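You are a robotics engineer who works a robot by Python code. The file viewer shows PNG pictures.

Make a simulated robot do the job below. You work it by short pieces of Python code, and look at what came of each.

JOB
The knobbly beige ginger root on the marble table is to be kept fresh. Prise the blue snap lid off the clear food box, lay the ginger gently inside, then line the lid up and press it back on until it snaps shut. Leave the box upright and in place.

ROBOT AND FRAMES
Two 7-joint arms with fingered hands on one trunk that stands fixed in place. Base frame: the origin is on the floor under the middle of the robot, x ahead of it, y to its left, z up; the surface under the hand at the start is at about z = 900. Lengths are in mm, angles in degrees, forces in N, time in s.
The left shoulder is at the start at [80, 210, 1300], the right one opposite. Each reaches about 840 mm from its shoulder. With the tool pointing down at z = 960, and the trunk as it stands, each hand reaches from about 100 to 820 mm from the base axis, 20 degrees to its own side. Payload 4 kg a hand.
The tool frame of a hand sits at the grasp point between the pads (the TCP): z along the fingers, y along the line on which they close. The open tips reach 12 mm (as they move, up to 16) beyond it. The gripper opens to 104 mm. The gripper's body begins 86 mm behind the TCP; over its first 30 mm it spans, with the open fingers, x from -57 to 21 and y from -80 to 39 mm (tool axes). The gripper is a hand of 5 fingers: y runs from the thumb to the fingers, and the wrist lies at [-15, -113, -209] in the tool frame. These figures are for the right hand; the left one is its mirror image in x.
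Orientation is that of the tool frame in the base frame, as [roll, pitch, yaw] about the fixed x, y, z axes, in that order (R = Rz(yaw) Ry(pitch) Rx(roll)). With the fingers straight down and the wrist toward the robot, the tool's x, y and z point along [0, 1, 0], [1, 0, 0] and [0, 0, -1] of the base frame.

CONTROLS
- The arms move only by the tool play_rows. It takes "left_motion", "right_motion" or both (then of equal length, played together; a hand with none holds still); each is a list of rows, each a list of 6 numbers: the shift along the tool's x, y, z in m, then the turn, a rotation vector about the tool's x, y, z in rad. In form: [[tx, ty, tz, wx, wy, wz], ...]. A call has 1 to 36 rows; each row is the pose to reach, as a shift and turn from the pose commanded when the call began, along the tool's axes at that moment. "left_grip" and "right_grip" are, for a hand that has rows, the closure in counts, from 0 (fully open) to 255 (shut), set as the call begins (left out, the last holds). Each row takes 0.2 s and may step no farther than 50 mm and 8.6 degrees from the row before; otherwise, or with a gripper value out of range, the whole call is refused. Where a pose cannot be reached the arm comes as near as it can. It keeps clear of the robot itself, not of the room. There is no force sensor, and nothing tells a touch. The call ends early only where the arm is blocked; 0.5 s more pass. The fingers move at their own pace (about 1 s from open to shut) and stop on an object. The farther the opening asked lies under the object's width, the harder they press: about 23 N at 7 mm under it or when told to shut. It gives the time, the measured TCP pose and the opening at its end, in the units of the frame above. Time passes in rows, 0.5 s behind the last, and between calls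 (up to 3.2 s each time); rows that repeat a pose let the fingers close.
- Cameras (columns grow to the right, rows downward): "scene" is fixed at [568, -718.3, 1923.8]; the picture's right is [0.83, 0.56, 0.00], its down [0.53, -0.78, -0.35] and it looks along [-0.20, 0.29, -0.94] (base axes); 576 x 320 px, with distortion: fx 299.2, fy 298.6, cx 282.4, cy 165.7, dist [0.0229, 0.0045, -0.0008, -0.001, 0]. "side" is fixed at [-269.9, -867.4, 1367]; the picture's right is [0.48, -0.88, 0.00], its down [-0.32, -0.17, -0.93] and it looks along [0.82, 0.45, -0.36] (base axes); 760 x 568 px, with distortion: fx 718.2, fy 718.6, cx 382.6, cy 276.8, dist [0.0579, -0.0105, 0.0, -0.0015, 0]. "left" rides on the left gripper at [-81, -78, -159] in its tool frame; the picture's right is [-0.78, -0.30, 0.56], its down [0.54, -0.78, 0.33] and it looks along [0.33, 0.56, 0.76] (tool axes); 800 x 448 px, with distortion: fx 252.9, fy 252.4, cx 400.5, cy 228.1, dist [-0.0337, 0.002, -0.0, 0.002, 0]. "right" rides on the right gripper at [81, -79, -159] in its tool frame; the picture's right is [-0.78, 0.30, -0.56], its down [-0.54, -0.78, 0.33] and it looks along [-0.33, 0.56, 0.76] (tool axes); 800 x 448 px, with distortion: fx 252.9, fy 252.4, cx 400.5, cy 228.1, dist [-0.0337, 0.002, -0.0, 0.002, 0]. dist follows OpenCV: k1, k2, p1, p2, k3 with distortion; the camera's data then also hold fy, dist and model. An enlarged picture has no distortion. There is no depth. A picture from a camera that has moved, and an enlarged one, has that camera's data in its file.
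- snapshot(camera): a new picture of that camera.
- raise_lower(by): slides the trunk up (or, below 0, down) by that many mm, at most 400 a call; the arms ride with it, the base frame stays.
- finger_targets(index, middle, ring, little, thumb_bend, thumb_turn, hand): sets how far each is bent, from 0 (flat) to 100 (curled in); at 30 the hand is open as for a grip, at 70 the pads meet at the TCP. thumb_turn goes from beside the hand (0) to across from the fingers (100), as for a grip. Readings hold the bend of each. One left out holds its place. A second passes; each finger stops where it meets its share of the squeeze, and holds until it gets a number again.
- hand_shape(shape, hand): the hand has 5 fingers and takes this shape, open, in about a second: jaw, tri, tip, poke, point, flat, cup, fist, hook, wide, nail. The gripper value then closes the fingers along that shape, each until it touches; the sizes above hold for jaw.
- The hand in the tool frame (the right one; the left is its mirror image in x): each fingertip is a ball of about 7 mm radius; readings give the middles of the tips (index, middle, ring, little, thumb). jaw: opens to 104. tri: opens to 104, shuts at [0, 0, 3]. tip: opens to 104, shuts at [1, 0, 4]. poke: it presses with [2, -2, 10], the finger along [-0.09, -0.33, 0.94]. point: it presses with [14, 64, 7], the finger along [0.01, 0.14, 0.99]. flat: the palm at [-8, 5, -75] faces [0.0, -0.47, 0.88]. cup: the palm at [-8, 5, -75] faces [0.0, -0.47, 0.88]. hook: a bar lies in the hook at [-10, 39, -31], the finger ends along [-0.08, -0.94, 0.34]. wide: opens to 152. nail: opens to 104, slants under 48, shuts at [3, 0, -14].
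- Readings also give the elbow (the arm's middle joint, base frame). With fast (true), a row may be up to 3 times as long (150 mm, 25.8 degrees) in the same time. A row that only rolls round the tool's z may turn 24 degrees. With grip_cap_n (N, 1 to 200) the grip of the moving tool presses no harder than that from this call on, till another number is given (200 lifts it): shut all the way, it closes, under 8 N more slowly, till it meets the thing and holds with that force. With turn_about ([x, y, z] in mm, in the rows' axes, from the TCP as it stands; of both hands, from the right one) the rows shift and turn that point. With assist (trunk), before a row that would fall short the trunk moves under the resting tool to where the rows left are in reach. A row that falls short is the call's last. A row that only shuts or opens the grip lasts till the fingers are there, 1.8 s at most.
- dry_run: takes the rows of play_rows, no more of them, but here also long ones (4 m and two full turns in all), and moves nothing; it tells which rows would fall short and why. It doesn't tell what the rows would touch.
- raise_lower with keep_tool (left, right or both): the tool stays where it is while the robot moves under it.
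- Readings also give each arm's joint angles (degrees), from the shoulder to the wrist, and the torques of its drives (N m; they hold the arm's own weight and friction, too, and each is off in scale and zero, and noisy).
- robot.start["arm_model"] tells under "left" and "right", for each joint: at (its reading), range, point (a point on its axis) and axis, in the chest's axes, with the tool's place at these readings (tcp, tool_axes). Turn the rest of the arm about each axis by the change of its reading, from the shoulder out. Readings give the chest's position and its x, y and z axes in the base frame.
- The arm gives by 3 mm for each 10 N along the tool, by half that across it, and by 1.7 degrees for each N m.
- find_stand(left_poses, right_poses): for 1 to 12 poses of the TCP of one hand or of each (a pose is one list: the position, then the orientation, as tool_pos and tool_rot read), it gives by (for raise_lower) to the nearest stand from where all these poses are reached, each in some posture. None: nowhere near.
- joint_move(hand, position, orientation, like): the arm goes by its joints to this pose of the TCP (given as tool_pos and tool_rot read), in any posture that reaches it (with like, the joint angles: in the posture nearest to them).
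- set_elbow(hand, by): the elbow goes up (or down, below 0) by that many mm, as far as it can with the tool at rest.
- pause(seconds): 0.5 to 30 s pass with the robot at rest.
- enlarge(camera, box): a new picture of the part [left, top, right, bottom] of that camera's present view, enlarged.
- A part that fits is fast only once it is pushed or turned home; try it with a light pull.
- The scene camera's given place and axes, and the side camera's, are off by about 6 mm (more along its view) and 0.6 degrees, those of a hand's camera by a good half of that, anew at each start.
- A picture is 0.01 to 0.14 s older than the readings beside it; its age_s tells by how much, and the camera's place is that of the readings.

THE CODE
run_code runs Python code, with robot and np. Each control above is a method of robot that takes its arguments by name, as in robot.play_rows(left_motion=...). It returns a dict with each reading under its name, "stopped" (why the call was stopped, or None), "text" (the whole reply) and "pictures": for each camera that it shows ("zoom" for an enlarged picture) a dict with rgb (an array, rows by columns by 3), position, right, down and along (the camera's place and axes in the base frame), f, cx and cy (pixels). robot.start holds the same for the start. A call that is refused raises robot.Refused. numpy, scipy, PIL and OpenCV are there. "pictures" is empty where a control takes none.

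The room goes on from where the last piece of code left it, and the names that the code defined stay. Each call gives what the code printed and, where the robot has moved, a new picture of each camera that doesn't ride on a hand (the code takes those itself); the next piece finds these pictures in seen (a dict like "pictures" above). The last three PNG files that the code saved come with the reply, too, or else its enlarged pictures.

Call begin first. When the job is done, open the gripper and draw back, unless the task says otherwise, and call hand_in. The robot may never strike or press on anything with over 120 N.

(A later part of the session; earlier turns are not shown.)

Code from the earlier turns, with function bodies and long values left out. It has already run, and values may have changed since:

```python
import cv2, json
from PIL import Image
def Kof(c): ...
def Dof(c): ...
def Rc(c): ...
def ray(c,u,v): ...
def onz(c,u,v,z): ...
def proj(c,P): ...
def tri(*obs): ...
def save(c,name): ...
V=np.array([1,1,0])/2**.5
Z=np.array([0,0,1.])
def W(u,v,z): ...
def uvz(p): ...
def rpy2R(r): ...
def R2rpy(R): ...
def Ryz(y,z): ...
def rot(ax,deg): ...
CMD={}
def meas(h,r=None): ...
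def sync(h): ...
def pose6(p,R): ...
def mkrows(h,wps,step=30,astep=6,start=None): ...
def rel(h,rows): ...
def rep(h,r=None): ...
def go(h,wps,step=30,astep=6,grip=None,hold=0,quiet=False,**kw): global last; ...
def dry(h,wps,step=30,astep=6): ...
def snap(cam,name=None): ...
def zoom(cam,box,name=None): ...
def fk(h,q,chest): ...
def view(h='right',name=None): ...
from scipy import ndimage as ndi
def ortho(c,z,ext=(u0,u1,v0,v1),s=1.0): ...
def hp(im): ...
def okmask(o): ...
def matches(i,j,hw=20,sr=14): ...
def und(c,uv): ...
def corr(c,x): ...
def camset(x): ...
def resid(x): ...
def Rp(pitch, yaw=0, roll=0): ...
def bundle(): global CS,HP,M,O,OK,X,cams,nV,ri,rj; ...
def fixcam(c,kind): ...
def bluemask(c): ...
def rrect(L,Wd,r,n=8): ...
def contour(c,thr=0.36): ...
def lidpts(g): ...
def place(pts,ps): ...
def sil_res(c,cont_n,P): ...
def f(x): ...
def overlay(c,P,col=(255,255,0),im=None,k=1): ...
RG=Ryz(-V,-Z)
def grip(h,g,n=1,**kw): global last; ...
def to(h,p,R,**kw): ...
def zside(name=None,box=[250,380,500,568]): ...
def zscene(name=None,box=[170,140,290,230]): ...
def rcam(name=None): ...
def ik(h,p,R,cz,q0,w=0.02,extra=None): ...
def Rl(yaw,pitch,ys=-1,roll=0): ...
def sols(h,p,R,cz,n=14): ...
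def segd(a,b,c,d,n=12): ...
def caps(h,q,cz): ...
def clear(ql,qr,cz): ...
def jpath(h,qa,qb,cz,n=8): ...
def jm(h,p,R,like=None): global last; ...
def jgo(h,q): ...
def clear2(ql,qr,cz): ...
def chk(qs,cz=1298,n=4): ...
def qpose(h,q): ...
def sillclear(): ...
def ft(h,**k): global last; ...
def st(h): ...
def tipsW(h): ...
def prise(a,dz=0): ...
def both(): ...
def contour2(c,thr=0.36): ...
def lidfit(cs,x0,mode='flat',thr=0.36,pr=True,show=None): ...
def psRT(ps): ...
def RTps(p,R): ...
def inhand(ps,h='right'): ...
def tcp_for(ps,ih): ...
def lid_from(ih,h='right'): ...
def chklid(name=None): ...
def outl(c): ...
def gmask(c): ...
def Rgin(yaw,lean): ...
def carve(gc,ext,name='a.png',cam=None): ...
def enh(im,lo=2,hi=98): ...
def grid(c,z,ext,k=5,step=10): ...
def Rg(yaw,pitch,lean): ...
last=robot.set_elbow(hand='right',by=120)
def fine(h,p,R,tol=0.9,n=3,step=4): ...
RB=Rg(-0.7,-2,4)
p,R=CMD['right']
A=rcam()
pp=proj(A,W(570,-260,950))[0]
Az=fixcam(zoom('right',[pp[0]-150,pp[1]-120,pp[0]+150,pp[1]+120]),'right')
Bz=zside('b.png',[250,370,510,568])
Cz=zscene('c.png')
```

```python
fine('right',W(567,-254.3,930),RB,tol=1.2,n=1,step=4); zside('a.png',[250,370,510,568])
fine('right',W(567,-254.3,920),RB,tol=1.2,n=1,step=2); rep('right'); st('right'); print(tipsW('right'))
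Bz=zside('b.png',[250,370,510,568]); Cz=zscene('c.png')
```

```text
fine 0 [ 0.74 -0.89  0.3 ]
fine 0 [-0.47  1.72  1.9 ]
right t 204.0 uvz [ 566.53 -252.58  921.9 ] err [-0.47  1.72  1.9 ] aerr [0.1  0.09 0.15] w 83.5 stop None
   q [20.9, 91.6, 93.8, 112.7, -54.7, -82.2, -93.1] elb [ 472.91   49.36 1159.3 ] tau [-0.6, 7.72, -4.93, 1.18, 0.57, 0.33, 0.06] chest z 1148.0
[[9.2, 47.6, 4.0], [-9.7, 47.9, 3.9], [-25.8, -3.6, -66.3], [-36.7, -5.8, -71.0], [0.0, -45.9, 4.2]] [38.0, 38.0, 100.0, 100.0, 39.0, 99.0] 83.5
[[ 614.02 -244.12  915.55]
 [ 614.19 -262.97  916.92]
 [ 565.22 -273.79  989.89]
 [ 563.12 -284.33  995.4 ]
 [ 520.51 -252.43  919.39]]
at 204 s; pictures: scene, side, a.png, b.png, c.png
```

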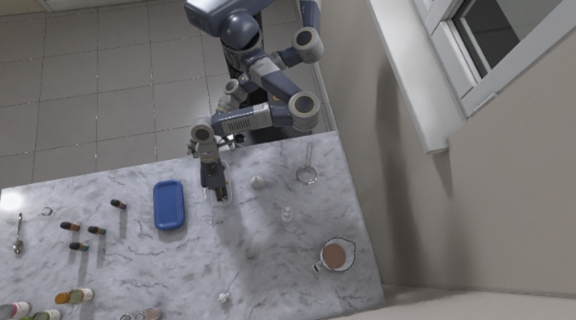

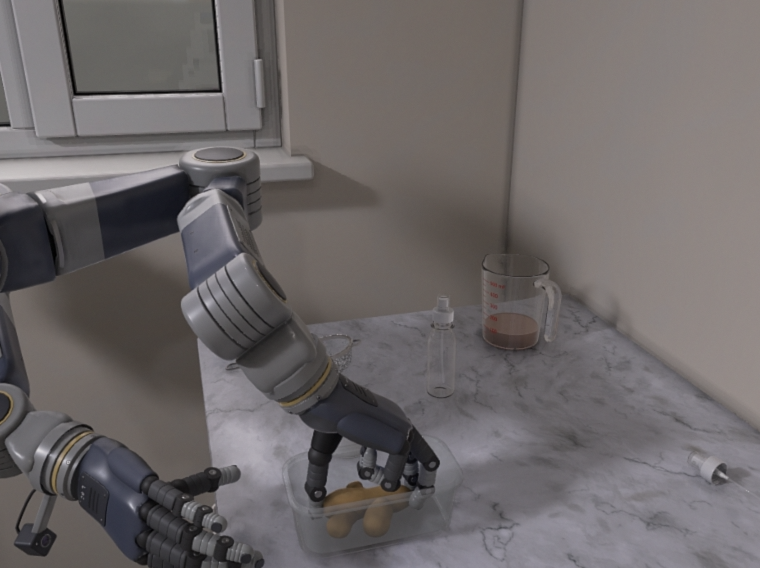

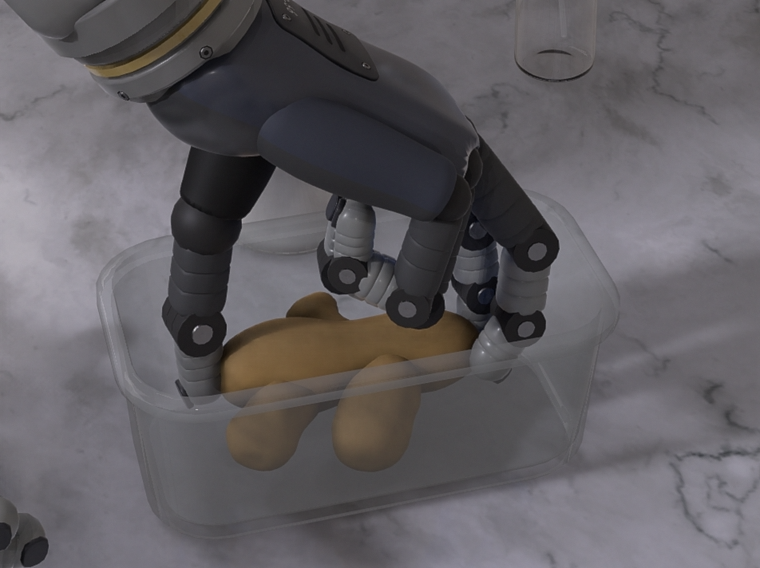

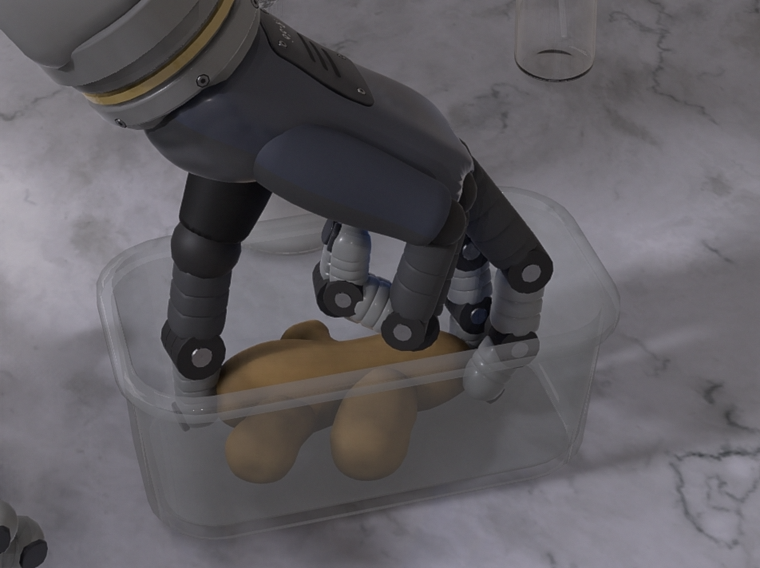

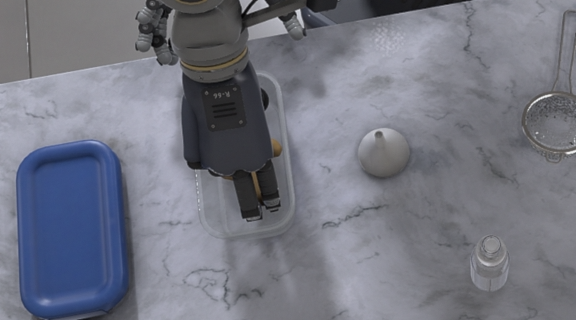

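```python
p,R=CMD['right']; go('right',(p-Z*2-V*0.8,R),step=1); 
grip('right',30); grip('right',10); print(tipsW('right'))
zside('a.png',[250,370,510,568])
sync('right'); p,R=CMD['right']; go('right',(p+Z*25,R),step=4); zside('b.png',[250,370,510,568])
go('right',(p+Z*100,R),step=10); zside('c.png',[250,370,510,568]);
```

```text
right t 204.8 uvz [ 568.16 -253.64  918.7 ] err [1.16 1.46 0.7 ] aerr [-0.    0.09  0.15] w 83.3 stop None
   q [21.3, 91.2, 94.1, 112.5, -54.2, -82.2, -93.4] elb [ 472.56   48.01 1156.9 ] tau [1.0, 7.34, -3.87, 0.77, 0.4, 0.34, -0.09] chest z 1148.6
right grip 30 w 92.9 tips [[9.1, 50.4, 3.6], [-9.5, 51.8, 4.2], [-25.8, -3.6, -66.3], [-37.3, -5.5, -71.0], [-0.5, -50.5, 3.8]] bend [36.0, 35.0, 100.0, 100.0, 33.0, 98.0] None
right grip 10 w 97.2 tips [[9.5, 53.8, 4.0], [-8.5, 57.3, 3.9], [-24.1, -8.3, -57.2], [-36.5, -7.6, -58.8], [0.8, -57.3, 1.4]] bend [32.0, 32.0, 96.0, 94.0, 33.0, 97.0] None
[[ 620.64 -245.87  910.68]
 [ 624.01 -263.85  911.91]
 [ 560.62 -274.55  976.31]
 [ 561.29 -286.81  978.74]
 [ 509.65 -253.31  917.94]]
right t 208.9 uvz [ 566.18 -253.21  941.2 ] err [-0.78  1.34 -1.1 ] aerr [0. 0. 0.] w 96.5 stop None
   q [21.0, 92.6, 91.6, 112.8, -56.6, -83.7, -92.2] elb [ 469.17   46.46 1170.5 ] tau [-0.63, 8.85, -5.53, 0.86, 0.57, -0.04, 0.09] chest z 1155.3
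right t 210.9 uvz [ 566.04 -251.24 1017.6 ] err [-0.92  3.32  0.3 ] aerr [ 0.1 -0.  -0.1] w 96.5 stop None
   q [20.6, 99.8, 79.6, 110.8, -68.0, -90.3, -86.8] elb [ 463.51   47.87 1206.2 ] tau [-0.22, 8.39, -4.71, -0.33, 0.66, 0.17, 0.05] chest z 1156.8
at 211 s; pictures: scene, side, a.png, b.png, c.png
```

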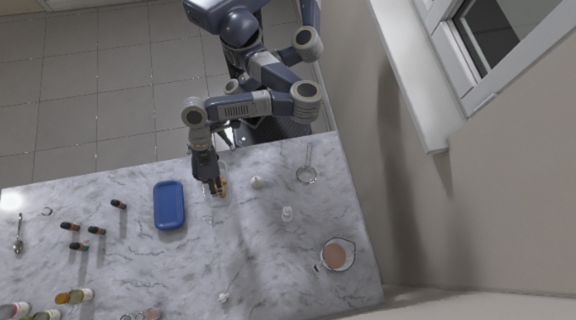

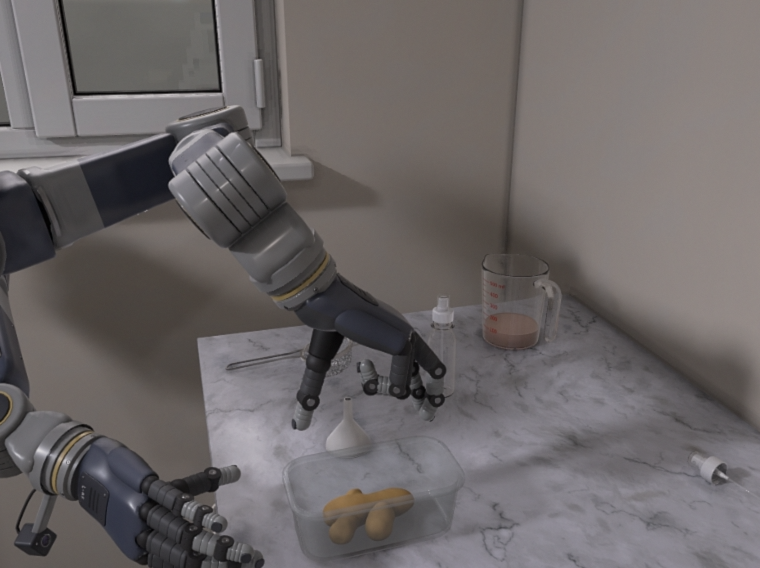

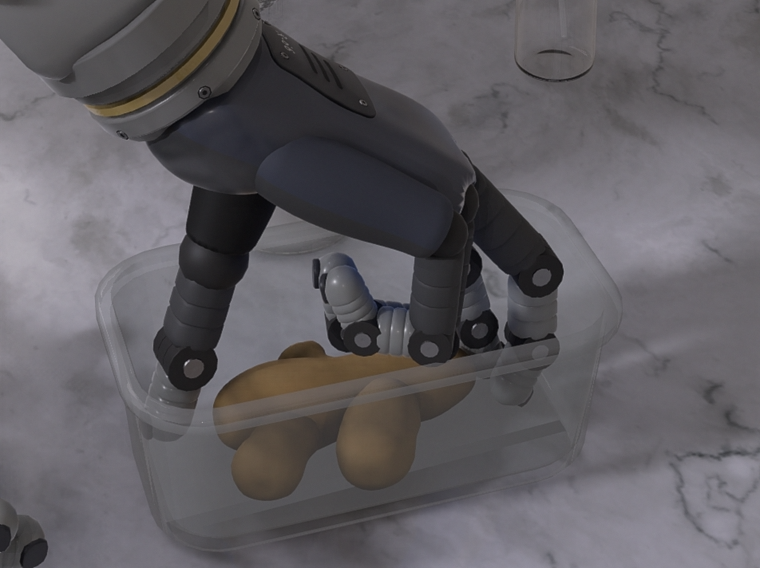

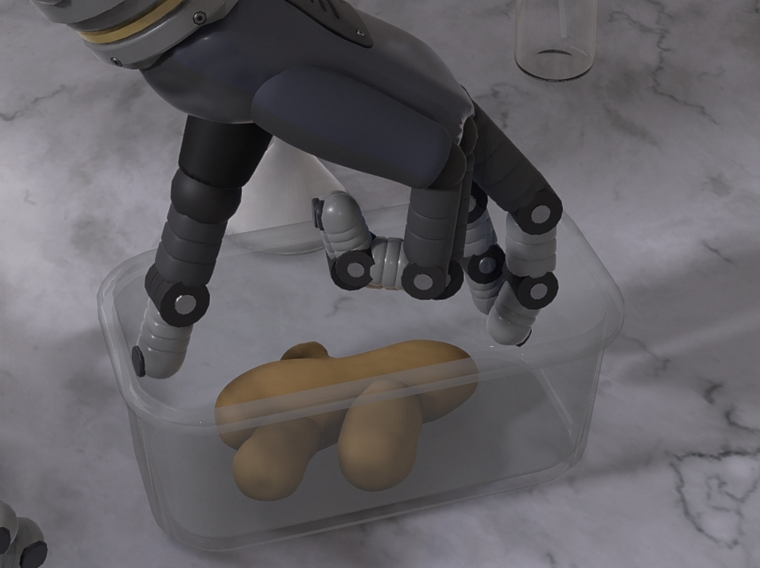

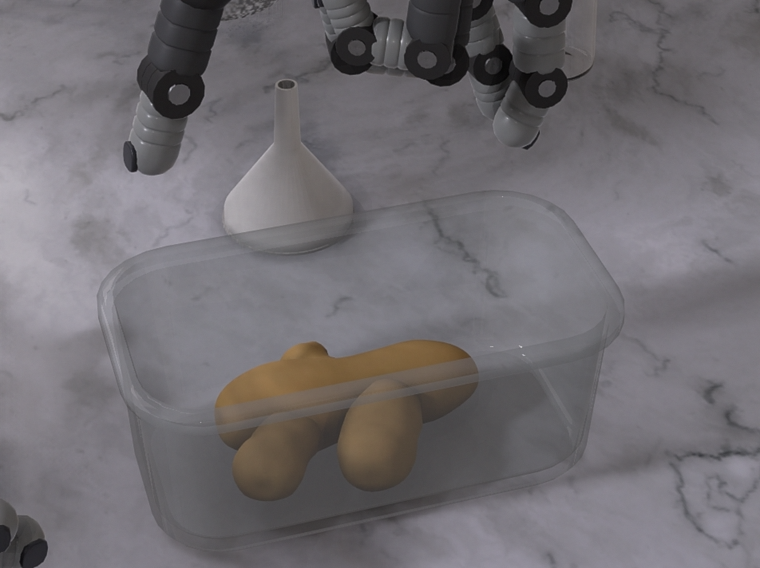

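```python
sync('right')
wps=[(W(540,-270,1040),Rg(-45,0,0))]
r=dry('right',wps)
if 'every row' in r['text']: go('right',wps)
def zhand(P,hw=150,hh=120,name=None):
    A=rcam(); pp=proj(A,P)[0]; c=fixcam(zoom('right',[max(0,pp[0]-hw),max(0,pp[1]-hh),pp[0]+hw,min(448,pp[1]+hh)]),'right')
    if name: Image.fromarray(enh(c['rgb'])).save(name)
    return c
H1=zhand(W(570,-263,950))
last=robot.hand_shape(shape='wide',hand='right')
to('right',W(520,-290,1040),RG); print(clear2(last['left_joint angles'],last['right_joint angles'],last['chest position'][2]))
H2=zhand(W(570,-263,950))
to('right',W(603,-437,1010),RG)
D2=zside(box=[260,400,484,568]); S2=zscene(box=[180,150,270,215])
Image.fromarray(np.hstack([grid(c,963,(480,665,-320,-205),k=4) for c in (H1,H2,D2,S2)])).save('a.png')
```

```text
8 every row is in reach
right fingertips at the last pose, as now bent (base frame): [[199.0, -632.0, 1037.0], [181.0, -632.0, 1036.0], [164.0, -568.0, 1096.0], [152.0, -566.0, 1102.0], [189.0, -517.0, 1038.0]]
right t 213.0 uvz [ 542.14 -272.31 1041.  ] err [ 2.14 -2.31  1.  ] aerr [ 0.21 -0.21  0.1 ] w 96.5 stop None
   q [11.3, 97.2, 69.7, 115.8, -81.7, -76.2, -40.2] elb [ 443.14   89.17 1181.2 ] tau [0.05, 7.95, -4.95, -0.36, 0.54, 0.68, -0.04] chest z 1149.8
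right t 216.0 uvz [ 520.29 -290.48 1039.2 ] err [ 0.29 -0.48 -0.8 ] aerr [-0.2  0.2 -0.1] w 151.8 stop None
   q [11.4, 86.1, 63.6, 107.1, -104.2, -80.4, 15.1] elb [ 441.45   90.01 1117.4 ] tau [-1.33, 7.69, -5.66, 0.56, -0.23, 0.99, 0.07] chest z 1147.7
[(16, 'fa', 'ua'), (23, 'fa', 'sh')]
right t 217.7 uvz [ 602.31 -438.26 1009.1 ] err [-0.69 -1.26 -0.9 ] aerr [ 0.1  0.1 -0. ] w 151.8 stop None
   q [40.2, 88.5, 72.3, 75.4, -96.7, -71.9, 20.7] elb [ 500.99  -48.72 1131.2 ] tau [-1.04, 11.04, -6.68, 1.47, -0.14, 1.22, -0.07] chest z 1147.2
at 218 s; pictures: scene, side, a.png
```

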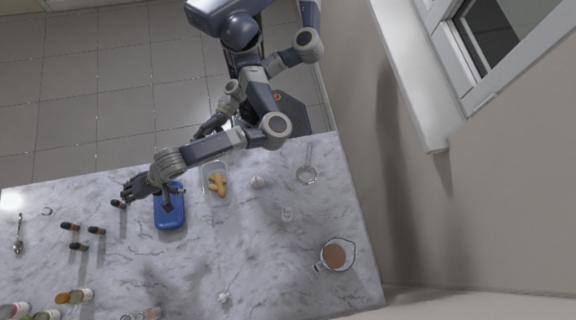

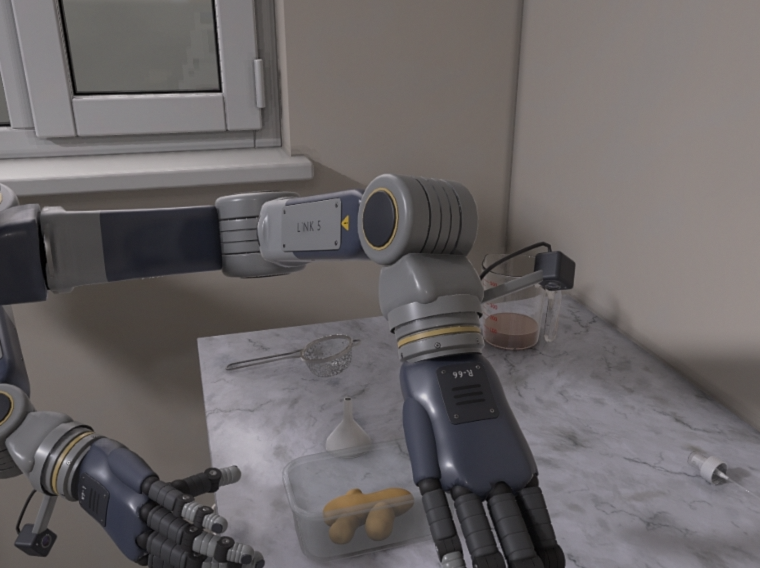

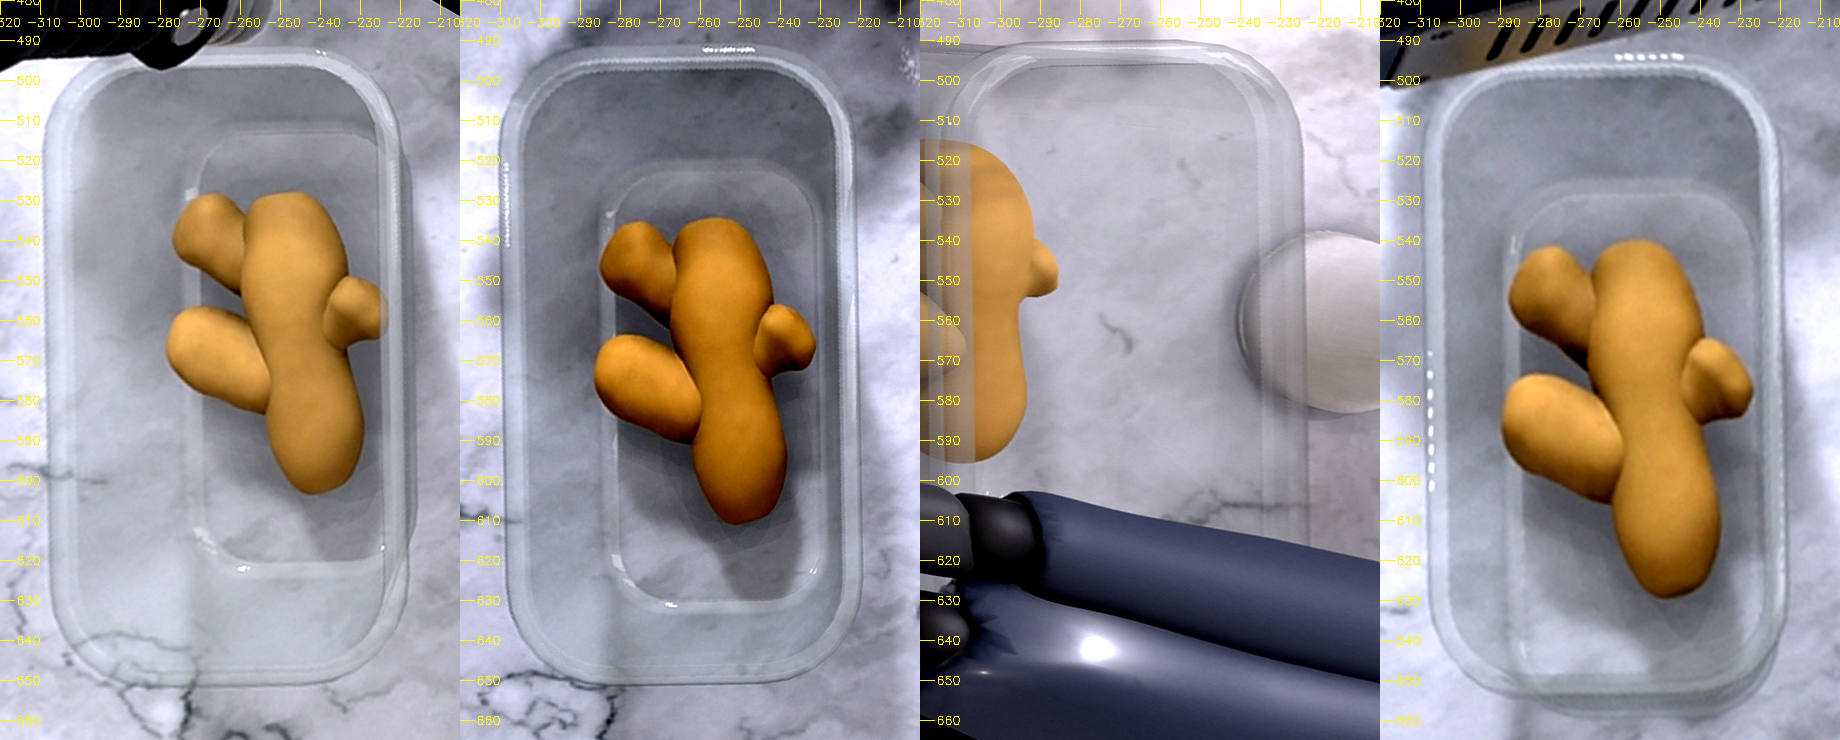

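```python
def rimfit(cs,x0,z=962):
    Gs=[]
    for c in cs:
        g=cv2.cvtColor(ortho(c,z,(470,675,-330,-195),s=0.25)[0],cv2.COLOR_RGB2GRAY).astype(np.float32); Gs.append(cv2.GaussianBlur(g,(0,0),1.2))
    def prof(g,pts,nrm,ds):
        P=pts[:,None,:]+ds[None,:,None]*nrm[None,None,:]
        val=ndi.map_coordinates(g,[(P[...,0]-470)*4,(P[...,1]+330)*4],order=1); return val
    for g in Gs:
        a=np.radians(x0[2]); e1=np.array([np.cos(a),np.sin(a)]); e2=np.array([-np.sin(a),np.cos(a)]); c0=np.array(x0[:2]); ds=np.arange(-2.5,2.51,0.125); out=[]
        for nrm,half,t,rngs in ((e2,44.5,e1,[(-50,-10),(10,50)]),(-e2,44.5,e1,[(-50,-10),(10,50)]),(e1,80.3,e2,[(-16,16)]),(-e1,80.3,e2,[(-16,16)])):
            for r0,r1 in rngs:
                pts=c0+half*nrm+np.arange(r0,r1,0.5)[:,None]*t
                d=np.median(np.abs(np.gradient(prof(g,pts,nrm,ds),axis=1)),0); out.append(ds[d.argmax()])
        o=np.array(out); print(o,'du',(o[4]-o[5])/2,'dv',(o[0]+o[1]-o[2]-o[3])/4,'dyaw',np.degrees(((o[1]-o[0])-(o[3]-o[2]))/2/60))
rimfit([H1,H2,S2],[571.1,-264.4,0.7])
b=rcam(); c=zscene(box=[130,150,250,240]); LT=lidfit([b,c],[602,-437,927,0,0,0]); LT1=lidfit([b],[602,-437,927,0,0,0])
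grip('right',58,grip_cap_n=200)
RLd=rot(Z,LT1[5])@RG; PLd=W(LT1[0]+5,LT1[1],920.5)
to('right',PLd+Z*30,RLd,step=12)
LT1=lidfit([rcam()],LT1); RLd=rot(Z,LT1[5])@RG; PLd=W(LT1[0]+5,LT1[1],920.5)
to('right',PLd+Z*8,RLd,step=6); fine('right',PLd,RLd,tol=1.2,n=2); print(tipsW('right')); rcam('a.png');
```

```text
[ 0.    0.25  0.62  0.38  0.88 -0.62] du 0.75 dv -0.1875 dyaw 0.238732414637843
[-0.38 -1.    1.38  1.    0.12  0.  ] du 0.0625 dv -0.9375 dyaw -0.1193662073189215
[-0.12  0.25 -0.38  0.38  1.5  -2.12] du 1.8125 dv 0.03125 dyaw -0.17904931097838228
lid [ 601.53 -436.32  927.      0.      0.     -0.46] med 0.4208030836342167
lid [ 601.28 -436.66  927.      0.      0.     -0.68] med 0.2886099148856263
right grip 58 w 119.0 tips [[5.6, 62.9, -0.8], [-10.8, 64.0, -0.2], [-27.0, 66.7, -3.0], [-42.7, 61.4, -22.5], [0.0, -64.4, -2.7]] bend [29.0, 27.0, 25.0, 25.0, 10.0, 98.0] None
right t 220.6 uvz [ 605.78 -435.79  953.3 ] err [-0.5   0.87  2.8 ] aerr [0.4  0.1  0.28] w 118.3 stop None
   q [39.1, 82.7, 76.2, 76.2, -93.5, -67.6, 23.7] elb [ 496.6  -38.4 1103.5] tau [-0.38, 11.13, -6.56, 1.76, -0.24, 0.97, 0.05] chest z 1146.5
lid [ 603.46 -437.25  927.      0.      0.     -1.  ] med 0.4700052618710191
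right t 222.7 uvz [ 607.55 -437.84  927.6 ] err [-0.92 -0.59 -0.9 ] aerr [-0.2 -0.2 -0.1] w 118.3 stop None
   q [39.4, 79.4, 77.2, 75.3, -91.6, -65.3, 26.0] elb [ 493.42  -42.85 1088.7 ] tau [-0.1, 11.27, -6.16, 2.09, -0.27, 0.94, -0.02] chest z 1146.5
fine 1 [ 0.28 -1.23  0.8 ]
[[ 613.22 -502.68  921.48]
 [ 596.28 -504.25  921.42]
 [ 580.46 -504.66  923.86]
 [ 564.8  -499.16  943.33]
 [ 610.   -373.1   923.34]]
at 224 s; pictures: scene, side, a.png
```

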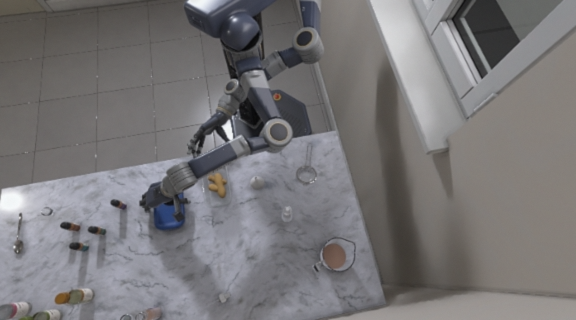

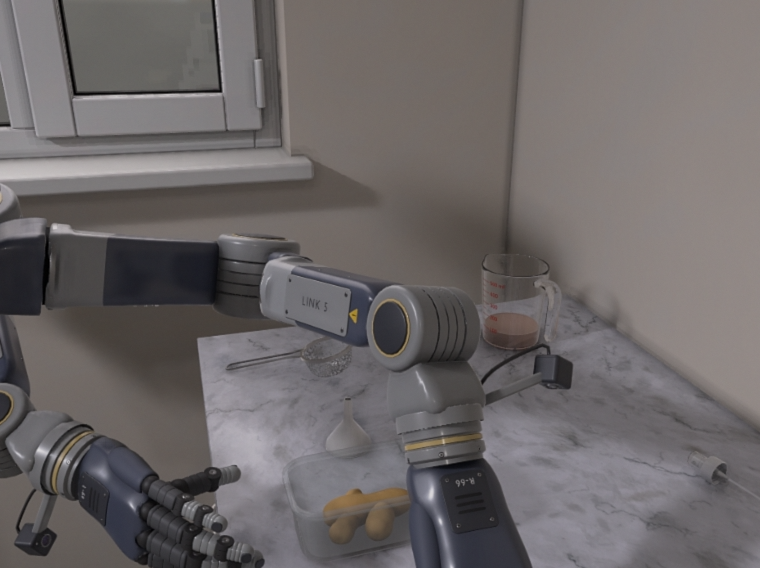

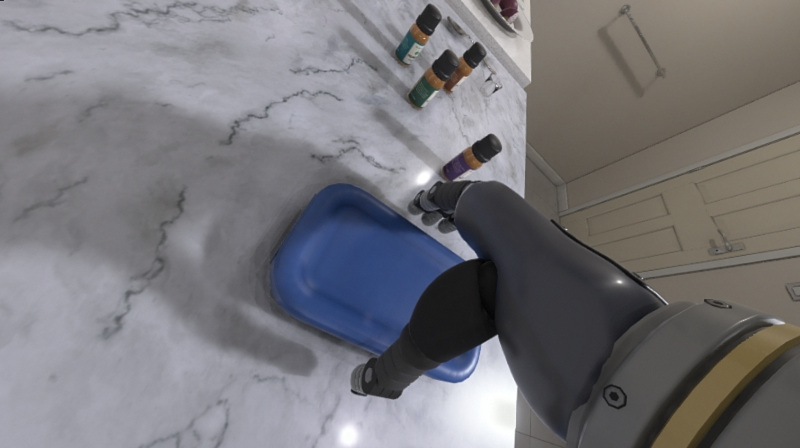

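```python
BOX=np.array([571.3,-264.8,967.5,0,0,0.7])
grip('right',82); grip('right',120,n=3); rep('right'); print(tipsW('right'))
LTg=lidfit([rcam()],LT1); IH=inhand(LTg); print(IH[0])
p,R=CMD['right']; go('right',(p+Z*95,R),step=10)
last=robot.set_elbow(hand='right',by=60); sync('right')
go('right',tcp_for(BOX+[0,0,52,0,0,0],IH),step=15,astep=2); st('right')
print(clear2(last['left_joint angles'],last['right_joint angles'],last['chest position'][2]))
a=zside(box=[240,350,510,568]); b=rcam(); c=zscene()
print('expected',lid_from(IH)); LPh=lidfit([a,b,c],lid_from(IH),mode='full',show='a.png'); print(inhand(LPh)[0])
```

```text
right grip 82 w 99.3 tips [[6.0, 59.1, 3.0], [-11.4, 58.2, 4.2], [-27.4, 57.2, -0.5], [-42.5, 55.0, -18.3], [0.1, -53.6, 2.7]] bend [31.0, 31.0, 32.0, 34.0, 32.0, 98.0] None
right grip 120 w 98.6 tips [[5.8, 56.7, 2.6], [-11.4, 56.3, 3.9], [-27.7, 56.5, 0.2], [-43.1, 51.6, -16.5], [-0.3, -53.6, 3.9]] bend [32.0, 32.0, 32.0, 36.0, 33.0, 98.0] None
right t 226.0 uvz [ 609.03 -437.91  922.8 ] err [ 0.57 -0.66  2.3 ] aerr [ 0.5  -0.31  0.21] w 98.6 stop None
   q [39.5, 79.0, 77.7, 75.1, -90.9, -65.2, 25.9] elb [ 493.35  -44.05 1085.1 ] tau [-0.11, 10.12, -4.87, 2.04, -0.2, 0.85, 0.0] chest z 1145.6
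[[ 614.06 -494.66  919.74]
 [ 596.87 -494.01  918.35]
 [ 580.55 -494.02  921.96]
 [ 565.13 -489.05  938.62]
 [ 609.5  -384.28  919.37]]
lid [ 603.23 -440.3   927.      0.      0.     -0.73] med 0.3064999025431526
[-5.74  2.43 -4.25]
right t 228.6 uvz [ 607.55 -437.7  1014.7 ] err [-0.92 -0.45 -0.8 ] aerr [ 0.4  -0.21  0.1 ] w 96.1 stop None
   q [41.0, 87.7, 71.0, 73.5, -96.0, -73.5, 23.1] elb [ 503.04  -53.03 1135.  ] tau [-0.5, 10.96, -6.04, 1.74, -0.24, 1.16, -0.01] chest z 1153.0
right t 232.5 uvz [ 578.55 -261.77 1014.7 ] err [ 1.52  0.49 -0.6 ] aerr [ 0.2   0.4  -0.13] w 95.2 stop None
   q [5.5, 97.5, 80.7, 97.0, -118.0, -67.1, 33.4] elb [ 420.94  111.94 1187.3 ] tau [-0.53, 9.02, -6.67, 0.19, -0.43, 0.87, -0.05] chest z 1151.3
[[5.3, 55.3, 2.6], [-11.2, 55.4, 3.8], [-28.4, 54.6, 0.4], [-43.1, 51.6, -16.5], [-0.5, -52.7, 2.7]] [32.0, 33.0, 33.0, 36.0, 33.0, 98.0] 95.2
[(26, 'fa', 'sh'), (29, 'fa', 'ua')]
expected [ 572.84 -264.31 1018.93    0.2     0.4     0.57]
lid [ 571.41 -265.27 1019.51   -0.34    1.92    1.27] med 0.464914231795969
[-7.19  3.38 -4.84]
at 232 s; pictures: scene, side
```

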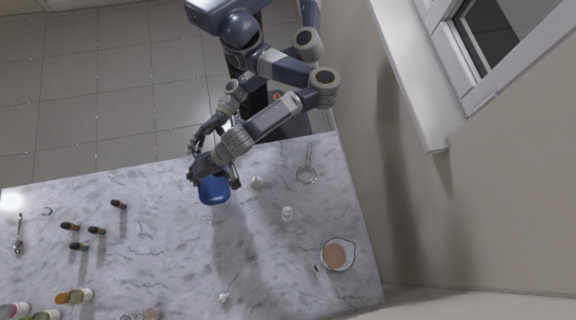

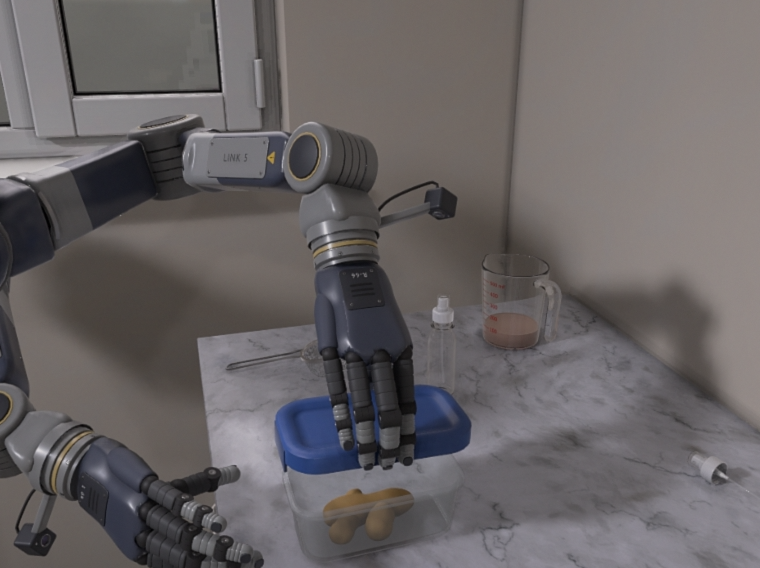

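```python
def mlid(show=None,name=None):
    global IH,LPh
    a=zside(name,box=[250,370,510,568]); b=rcam(); c=zscene()
    LPh=lidfit([a,b,c],lid_from(IH),mode='full',show=show); IH=inhand(LPh); print('   in hand',IH[0],'off box',LPh-BOX); return a,b,c
IH=inhand(LPh)
to('right',*tcp_for(BOX+[0,0,30,0,0,0],IH),step=6,astep=1); mlid()
fine('right',*tcp_for(BOX+[0,0,28,0,0,0],IH),n=2); a,b,c=mlid(show='a.png',name='b.png'); save(b,'c.png')
```

```text
right t 233.7 uvz [ 578.48 -262.12  994.2 ] err [-0.15 -0.78  1.25] aerr [-0.67  0.02  0.06] w 97.0 stop None
   q [4.4, 95.0, 82.8, 99.6, -114.1, -64.2, 34.2] elb [ 418.82  120.42 1176.8 ] tau [0.2, 7.89, -6.16, 0.22, -0.25, 1.07, -0.03] chest z 1151.2
lid [ 571.01 -263.7   997.08    0.01    1.22    0.62] med 0.4595471210438212
   in hand [-7.38  1.55 -3.12] off box [-0.29  1.1  29.58  0.01  1.22 -0.08]
fine 1 [0.71 2.43 1.32]
lid [ 572.47 -263.19  996.69    0.09    0.02    0.86] med 0.38497115436504015
   in hand [-6.92  2.39 -2.99] off box [ 1.17  1.61 29.19  0.09  0.02  0.16]
at 235 s; pictures: scene, side, b.png, c.png
```

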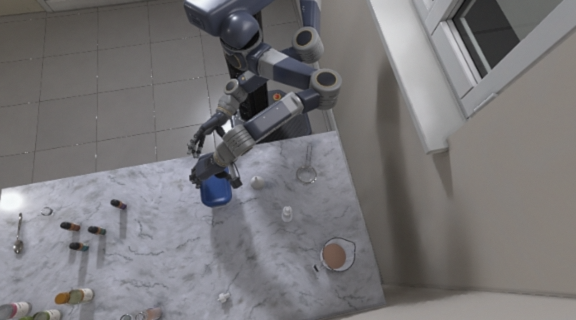

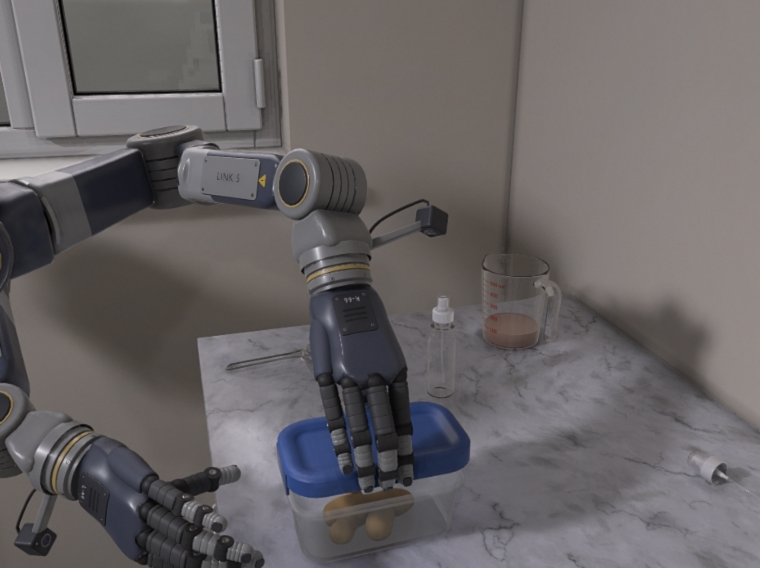

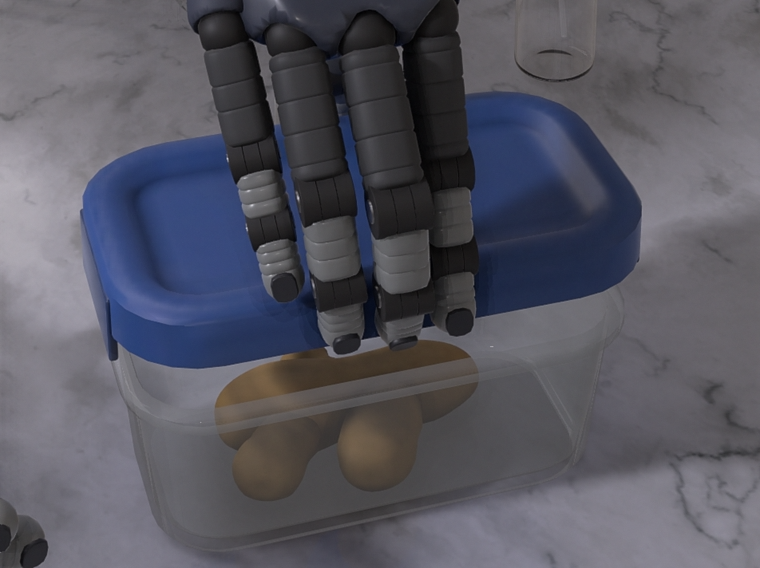

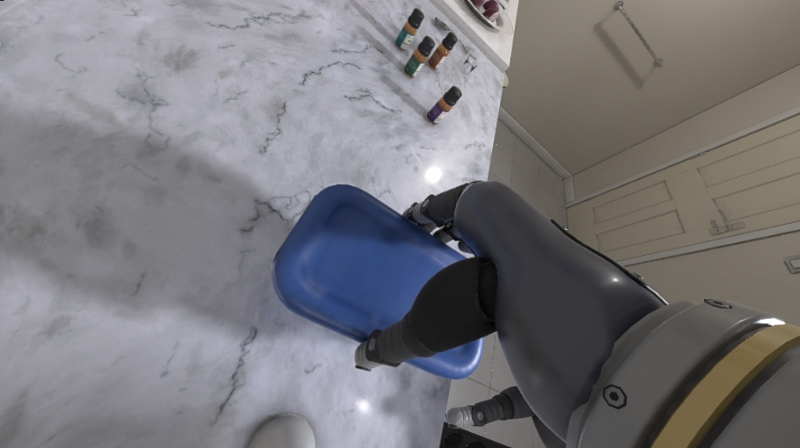

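```python
def nudge(du=0,dv=0,dz=0,step=2,**k):
    p,R=CMD['right']; return go('right',(p+W(du,dv,dz),R),step=step,**k)
nudge(-1.0,-1.6,-13); a,b,c=mlid(name='b.png'); save(b,'c.png')
```

```text
right t 237.0 uvz [ 579.26 -262.2   980.  ] err [1.43 2.62 0.22] aerr [ 0.3  -0.08 -0.16] w 97.3 stop None
   q [4.3, 93.3, 84.4, 100.9, -110.9, -62.1, 34.1] elb [ 420.37  120.14 1168.1 ] tau [-0.56, 8.4, -6.33, 0.52, -0.32, 0.98, -0.01] chest z 1151.2
lid [ 572.12 -265.11  982.38    0.18    0.15    0.8 ] med 0.4680030571677566
   in hand [-7.    2.89 -2.8 ] off box [ 0.82 -0.31 14.88  0.18  0.15  0.1 ]
at 237 s; pictures: scene, side, b.png, c.png
```

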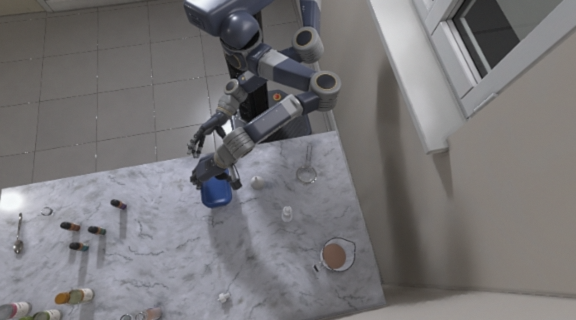

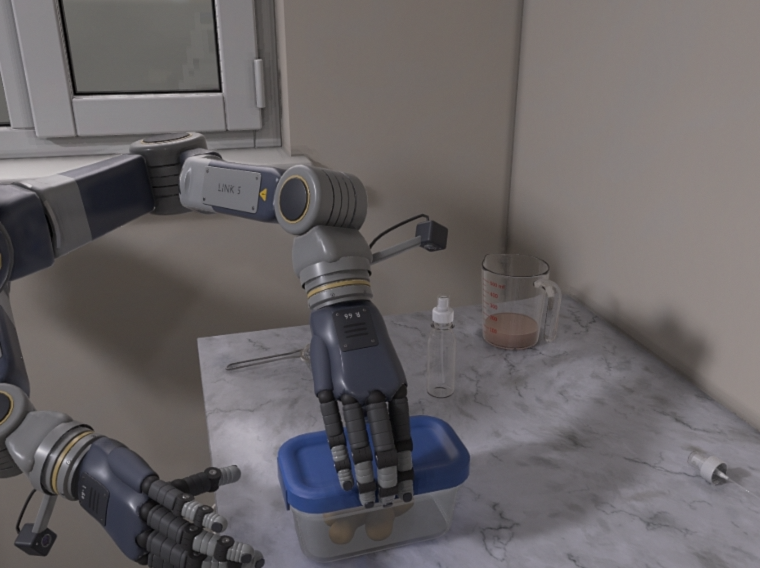

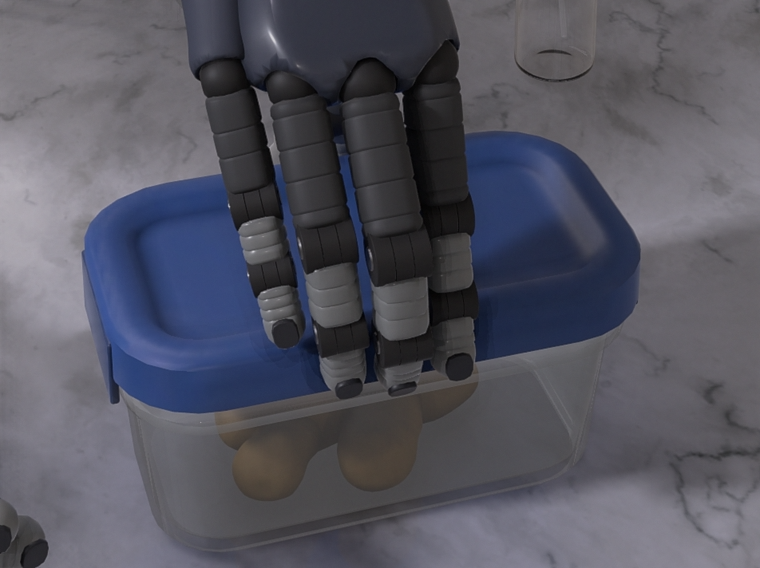

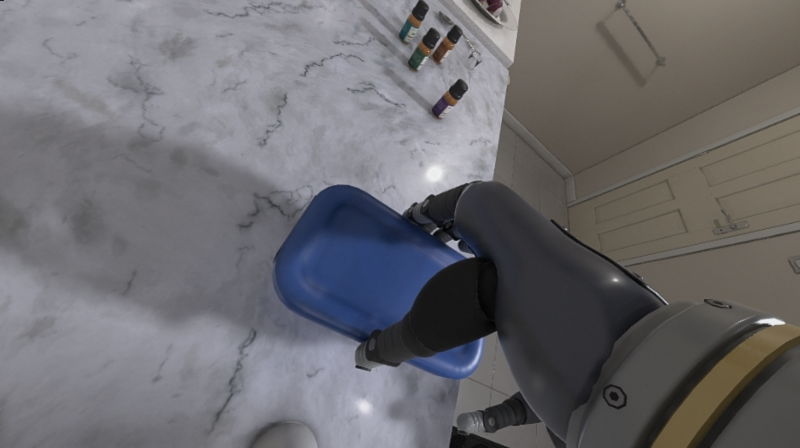

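```python
nudge(-0.5,0.2,-6,step=1.5); mlid(name='a.png')
nudge(0,0,-5,step=1.5); mlid(name='b.png')
nudge(0,0,-4,step=1); mlid(name='c.png');
```

```text
right t 238.3 uvz [ 577.64 -264.39  973.6 ] err [ 0.3   0.23 -0.18] aerr [ 0.3  -0.08 -0.16] w 96.9 stop None
   q [4.3, 92.6, 85.0, 101.1, -110.1, -61.6, 34.1] elb [ 420.8   118.58 1161.6 ] tau [-0.78, 8.05, -6.03, 0.78, -0.24, 1.11, 0.06] chest z 1151.2
lid [ 570.98 -265.25  976.87    0.35   -0.02    0.72] med 0.4930220976217267
   in hand [-6.46  0.83 -3.64] off box [-0.32 -0.45  9.37  0.35 -0.02  0.02]
right t 239.3 uvz [ 578.06 -261.98  969.1 ] err [0.73 2.63 0.32] aerr [ 0.2  -0.18 -0.17] w 97.7 stop None
   q [4.1, 92.1, 85.5, 101.4, -109.6, -61.1, 34.1] elb [ 417.33  118.79 1159.5 ] tau [-0.83, 8.08, -5.84, 0.97, -0.26, 0.83, -0.03] chest z 1151.2
lid [ 570.67 -265.59  973.31    0.03    1.1     0.5 ] med 0.5868250372463955
   in hand [-7.14  3.58 -4.66] off box [-0.63 -0.79  5.81  0.03  1.1  -0.2 ]
right t 240.4 uvz [ 579.19 -264.81  965.3 ] err [ 1.86 -0.2   0.52] aerr [ 0.3  -0.18 -0.16] w 97.6 stop None
   q [4.3, 91.6, 86.0, 101.4, -108.9, -60.7, 34.2] elb [ 423.13  119.08 1158.9 ] tau [-0.03, 7.86, -5.88, 0.34, -0.27, 0.97, 0.03] chest z 1151.2
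lid [ 571.12 -265.09  968.17    0.19    0.9     0.79] med 0.44665892708369775
   in hand [-7.9   0.25 -3.32] off box [-0.18 -0.29  0.67  0.19  0.9   0.09]
at 240 s; pictures: scene, side, a.png, b.png, c.png
```

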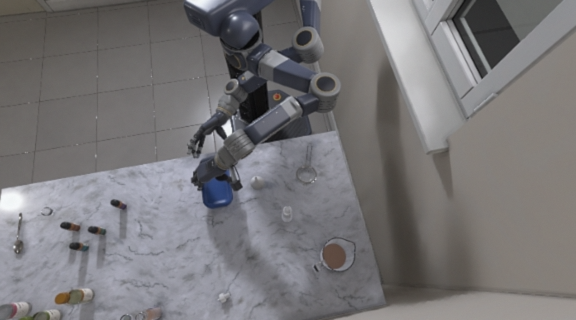

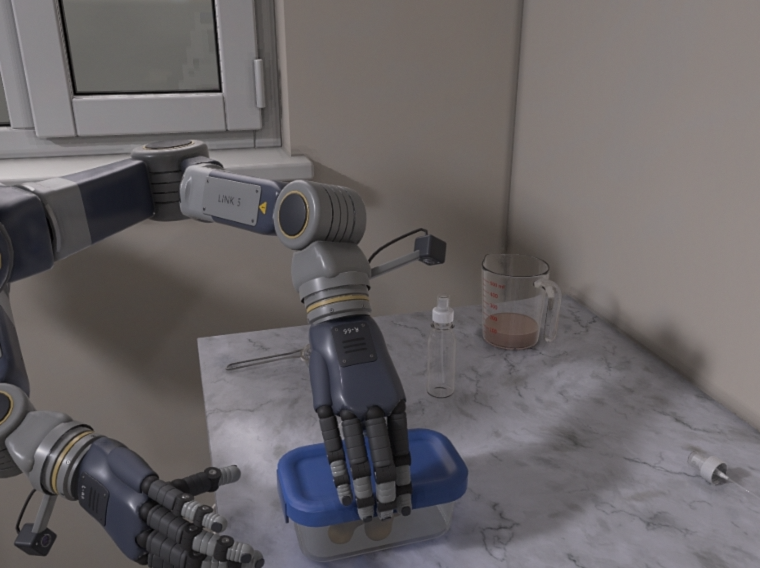

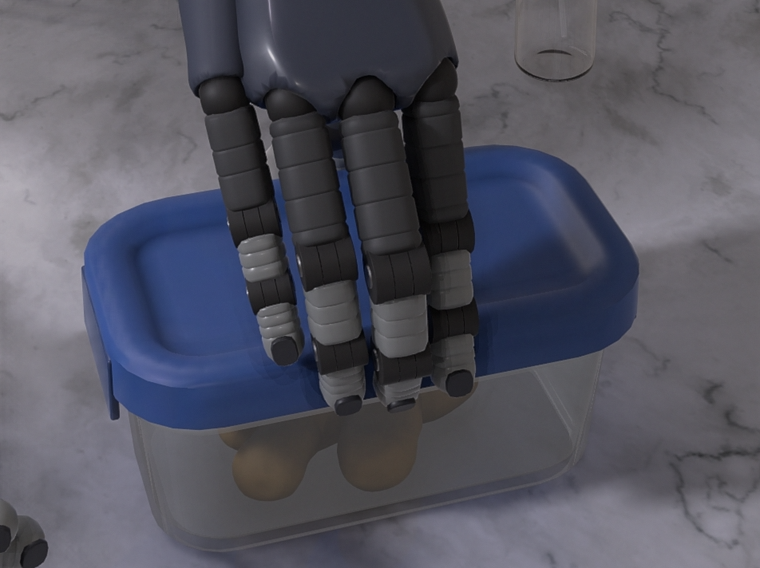

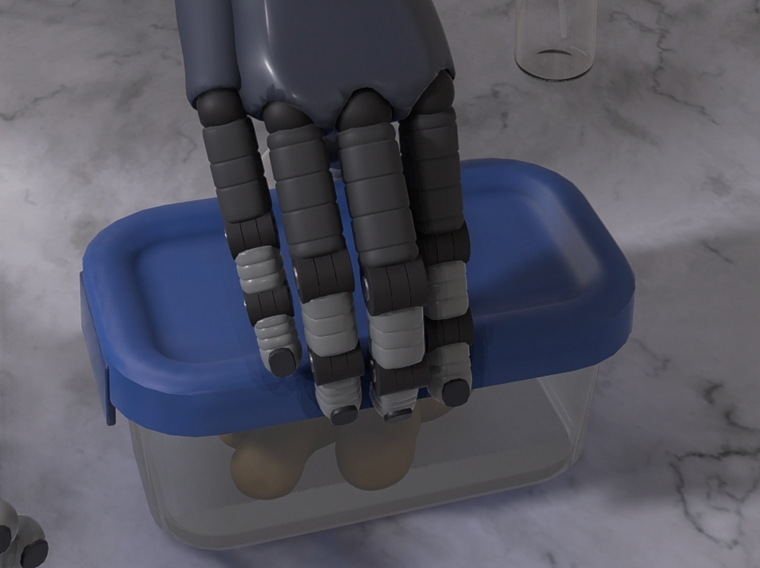

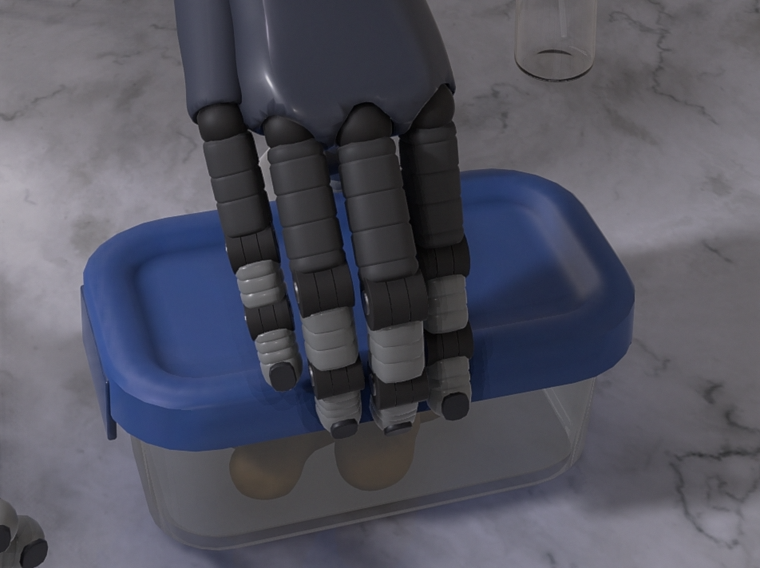

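```python
nudge(0,0,-3,step=1); mlid()
nudge(0,0,-3.5,step=1,hold=2); mlid(name='a.png'); st('right')
```

```text
right t 241.5 uvz [ 578.41 -263.61  964.2 ] err [1.08 1.   2.42] aerr [ 0.1  -0.18 -0.17] w 97.6 stop None
   q [4.2, 91.3, 86.1, 101.3, -108.8, -60.7, 34.4] elb [ 419.17  117.52 1156.6 ] tau [-1.5, 7.51, -4.96, 0.95, -0.08, 0.68, -0.02] chest z 1151.3
lid [ 571.17 -264.4   966.79    0.1     0.05    0.31] med 0.4490993711740686
   in hand [-7.08  0.78 -3.  ] off box [-0.13  0.4  -0.71  0.1   0.05 -0.39]
right t 242.8 uvz [ 577.78 -263.26  964.3 ] err [0.45 1.36 6.02] aerr [-0.1  -0.28 -0.09] w 97.5 stop None
   q [4.1, 91.0, 86.1, 101.5, -108.5, -60.4, 34.4] elb [ 419.03  119.64 1156.1 ] tau [-0.14, 7.25, -1.29, 0.98, -0.21, -0.43, -0.17] chest z 1151.5
lid [ 571.53 -264.11  966.56    0.09    0.05    0.23] med 0.31952636891753244
   in hand [-6.11  0.84 -2.62] off box [ 0.23  0.69 -0.94  0.09  0.05 -0.47]
[[5.0, 55.9, 3.5], [-11.1, 55.7, 4.3], [-26.3, 54.7, 1.2], [-43.1, 51.6, -16.5], [0.2, -55.2, 3.4]] [31.0, 33.0, 34.0, 36.0, 32.0, 98.0] 97.5
at 243 s; pictures: scene, side, a.png
```

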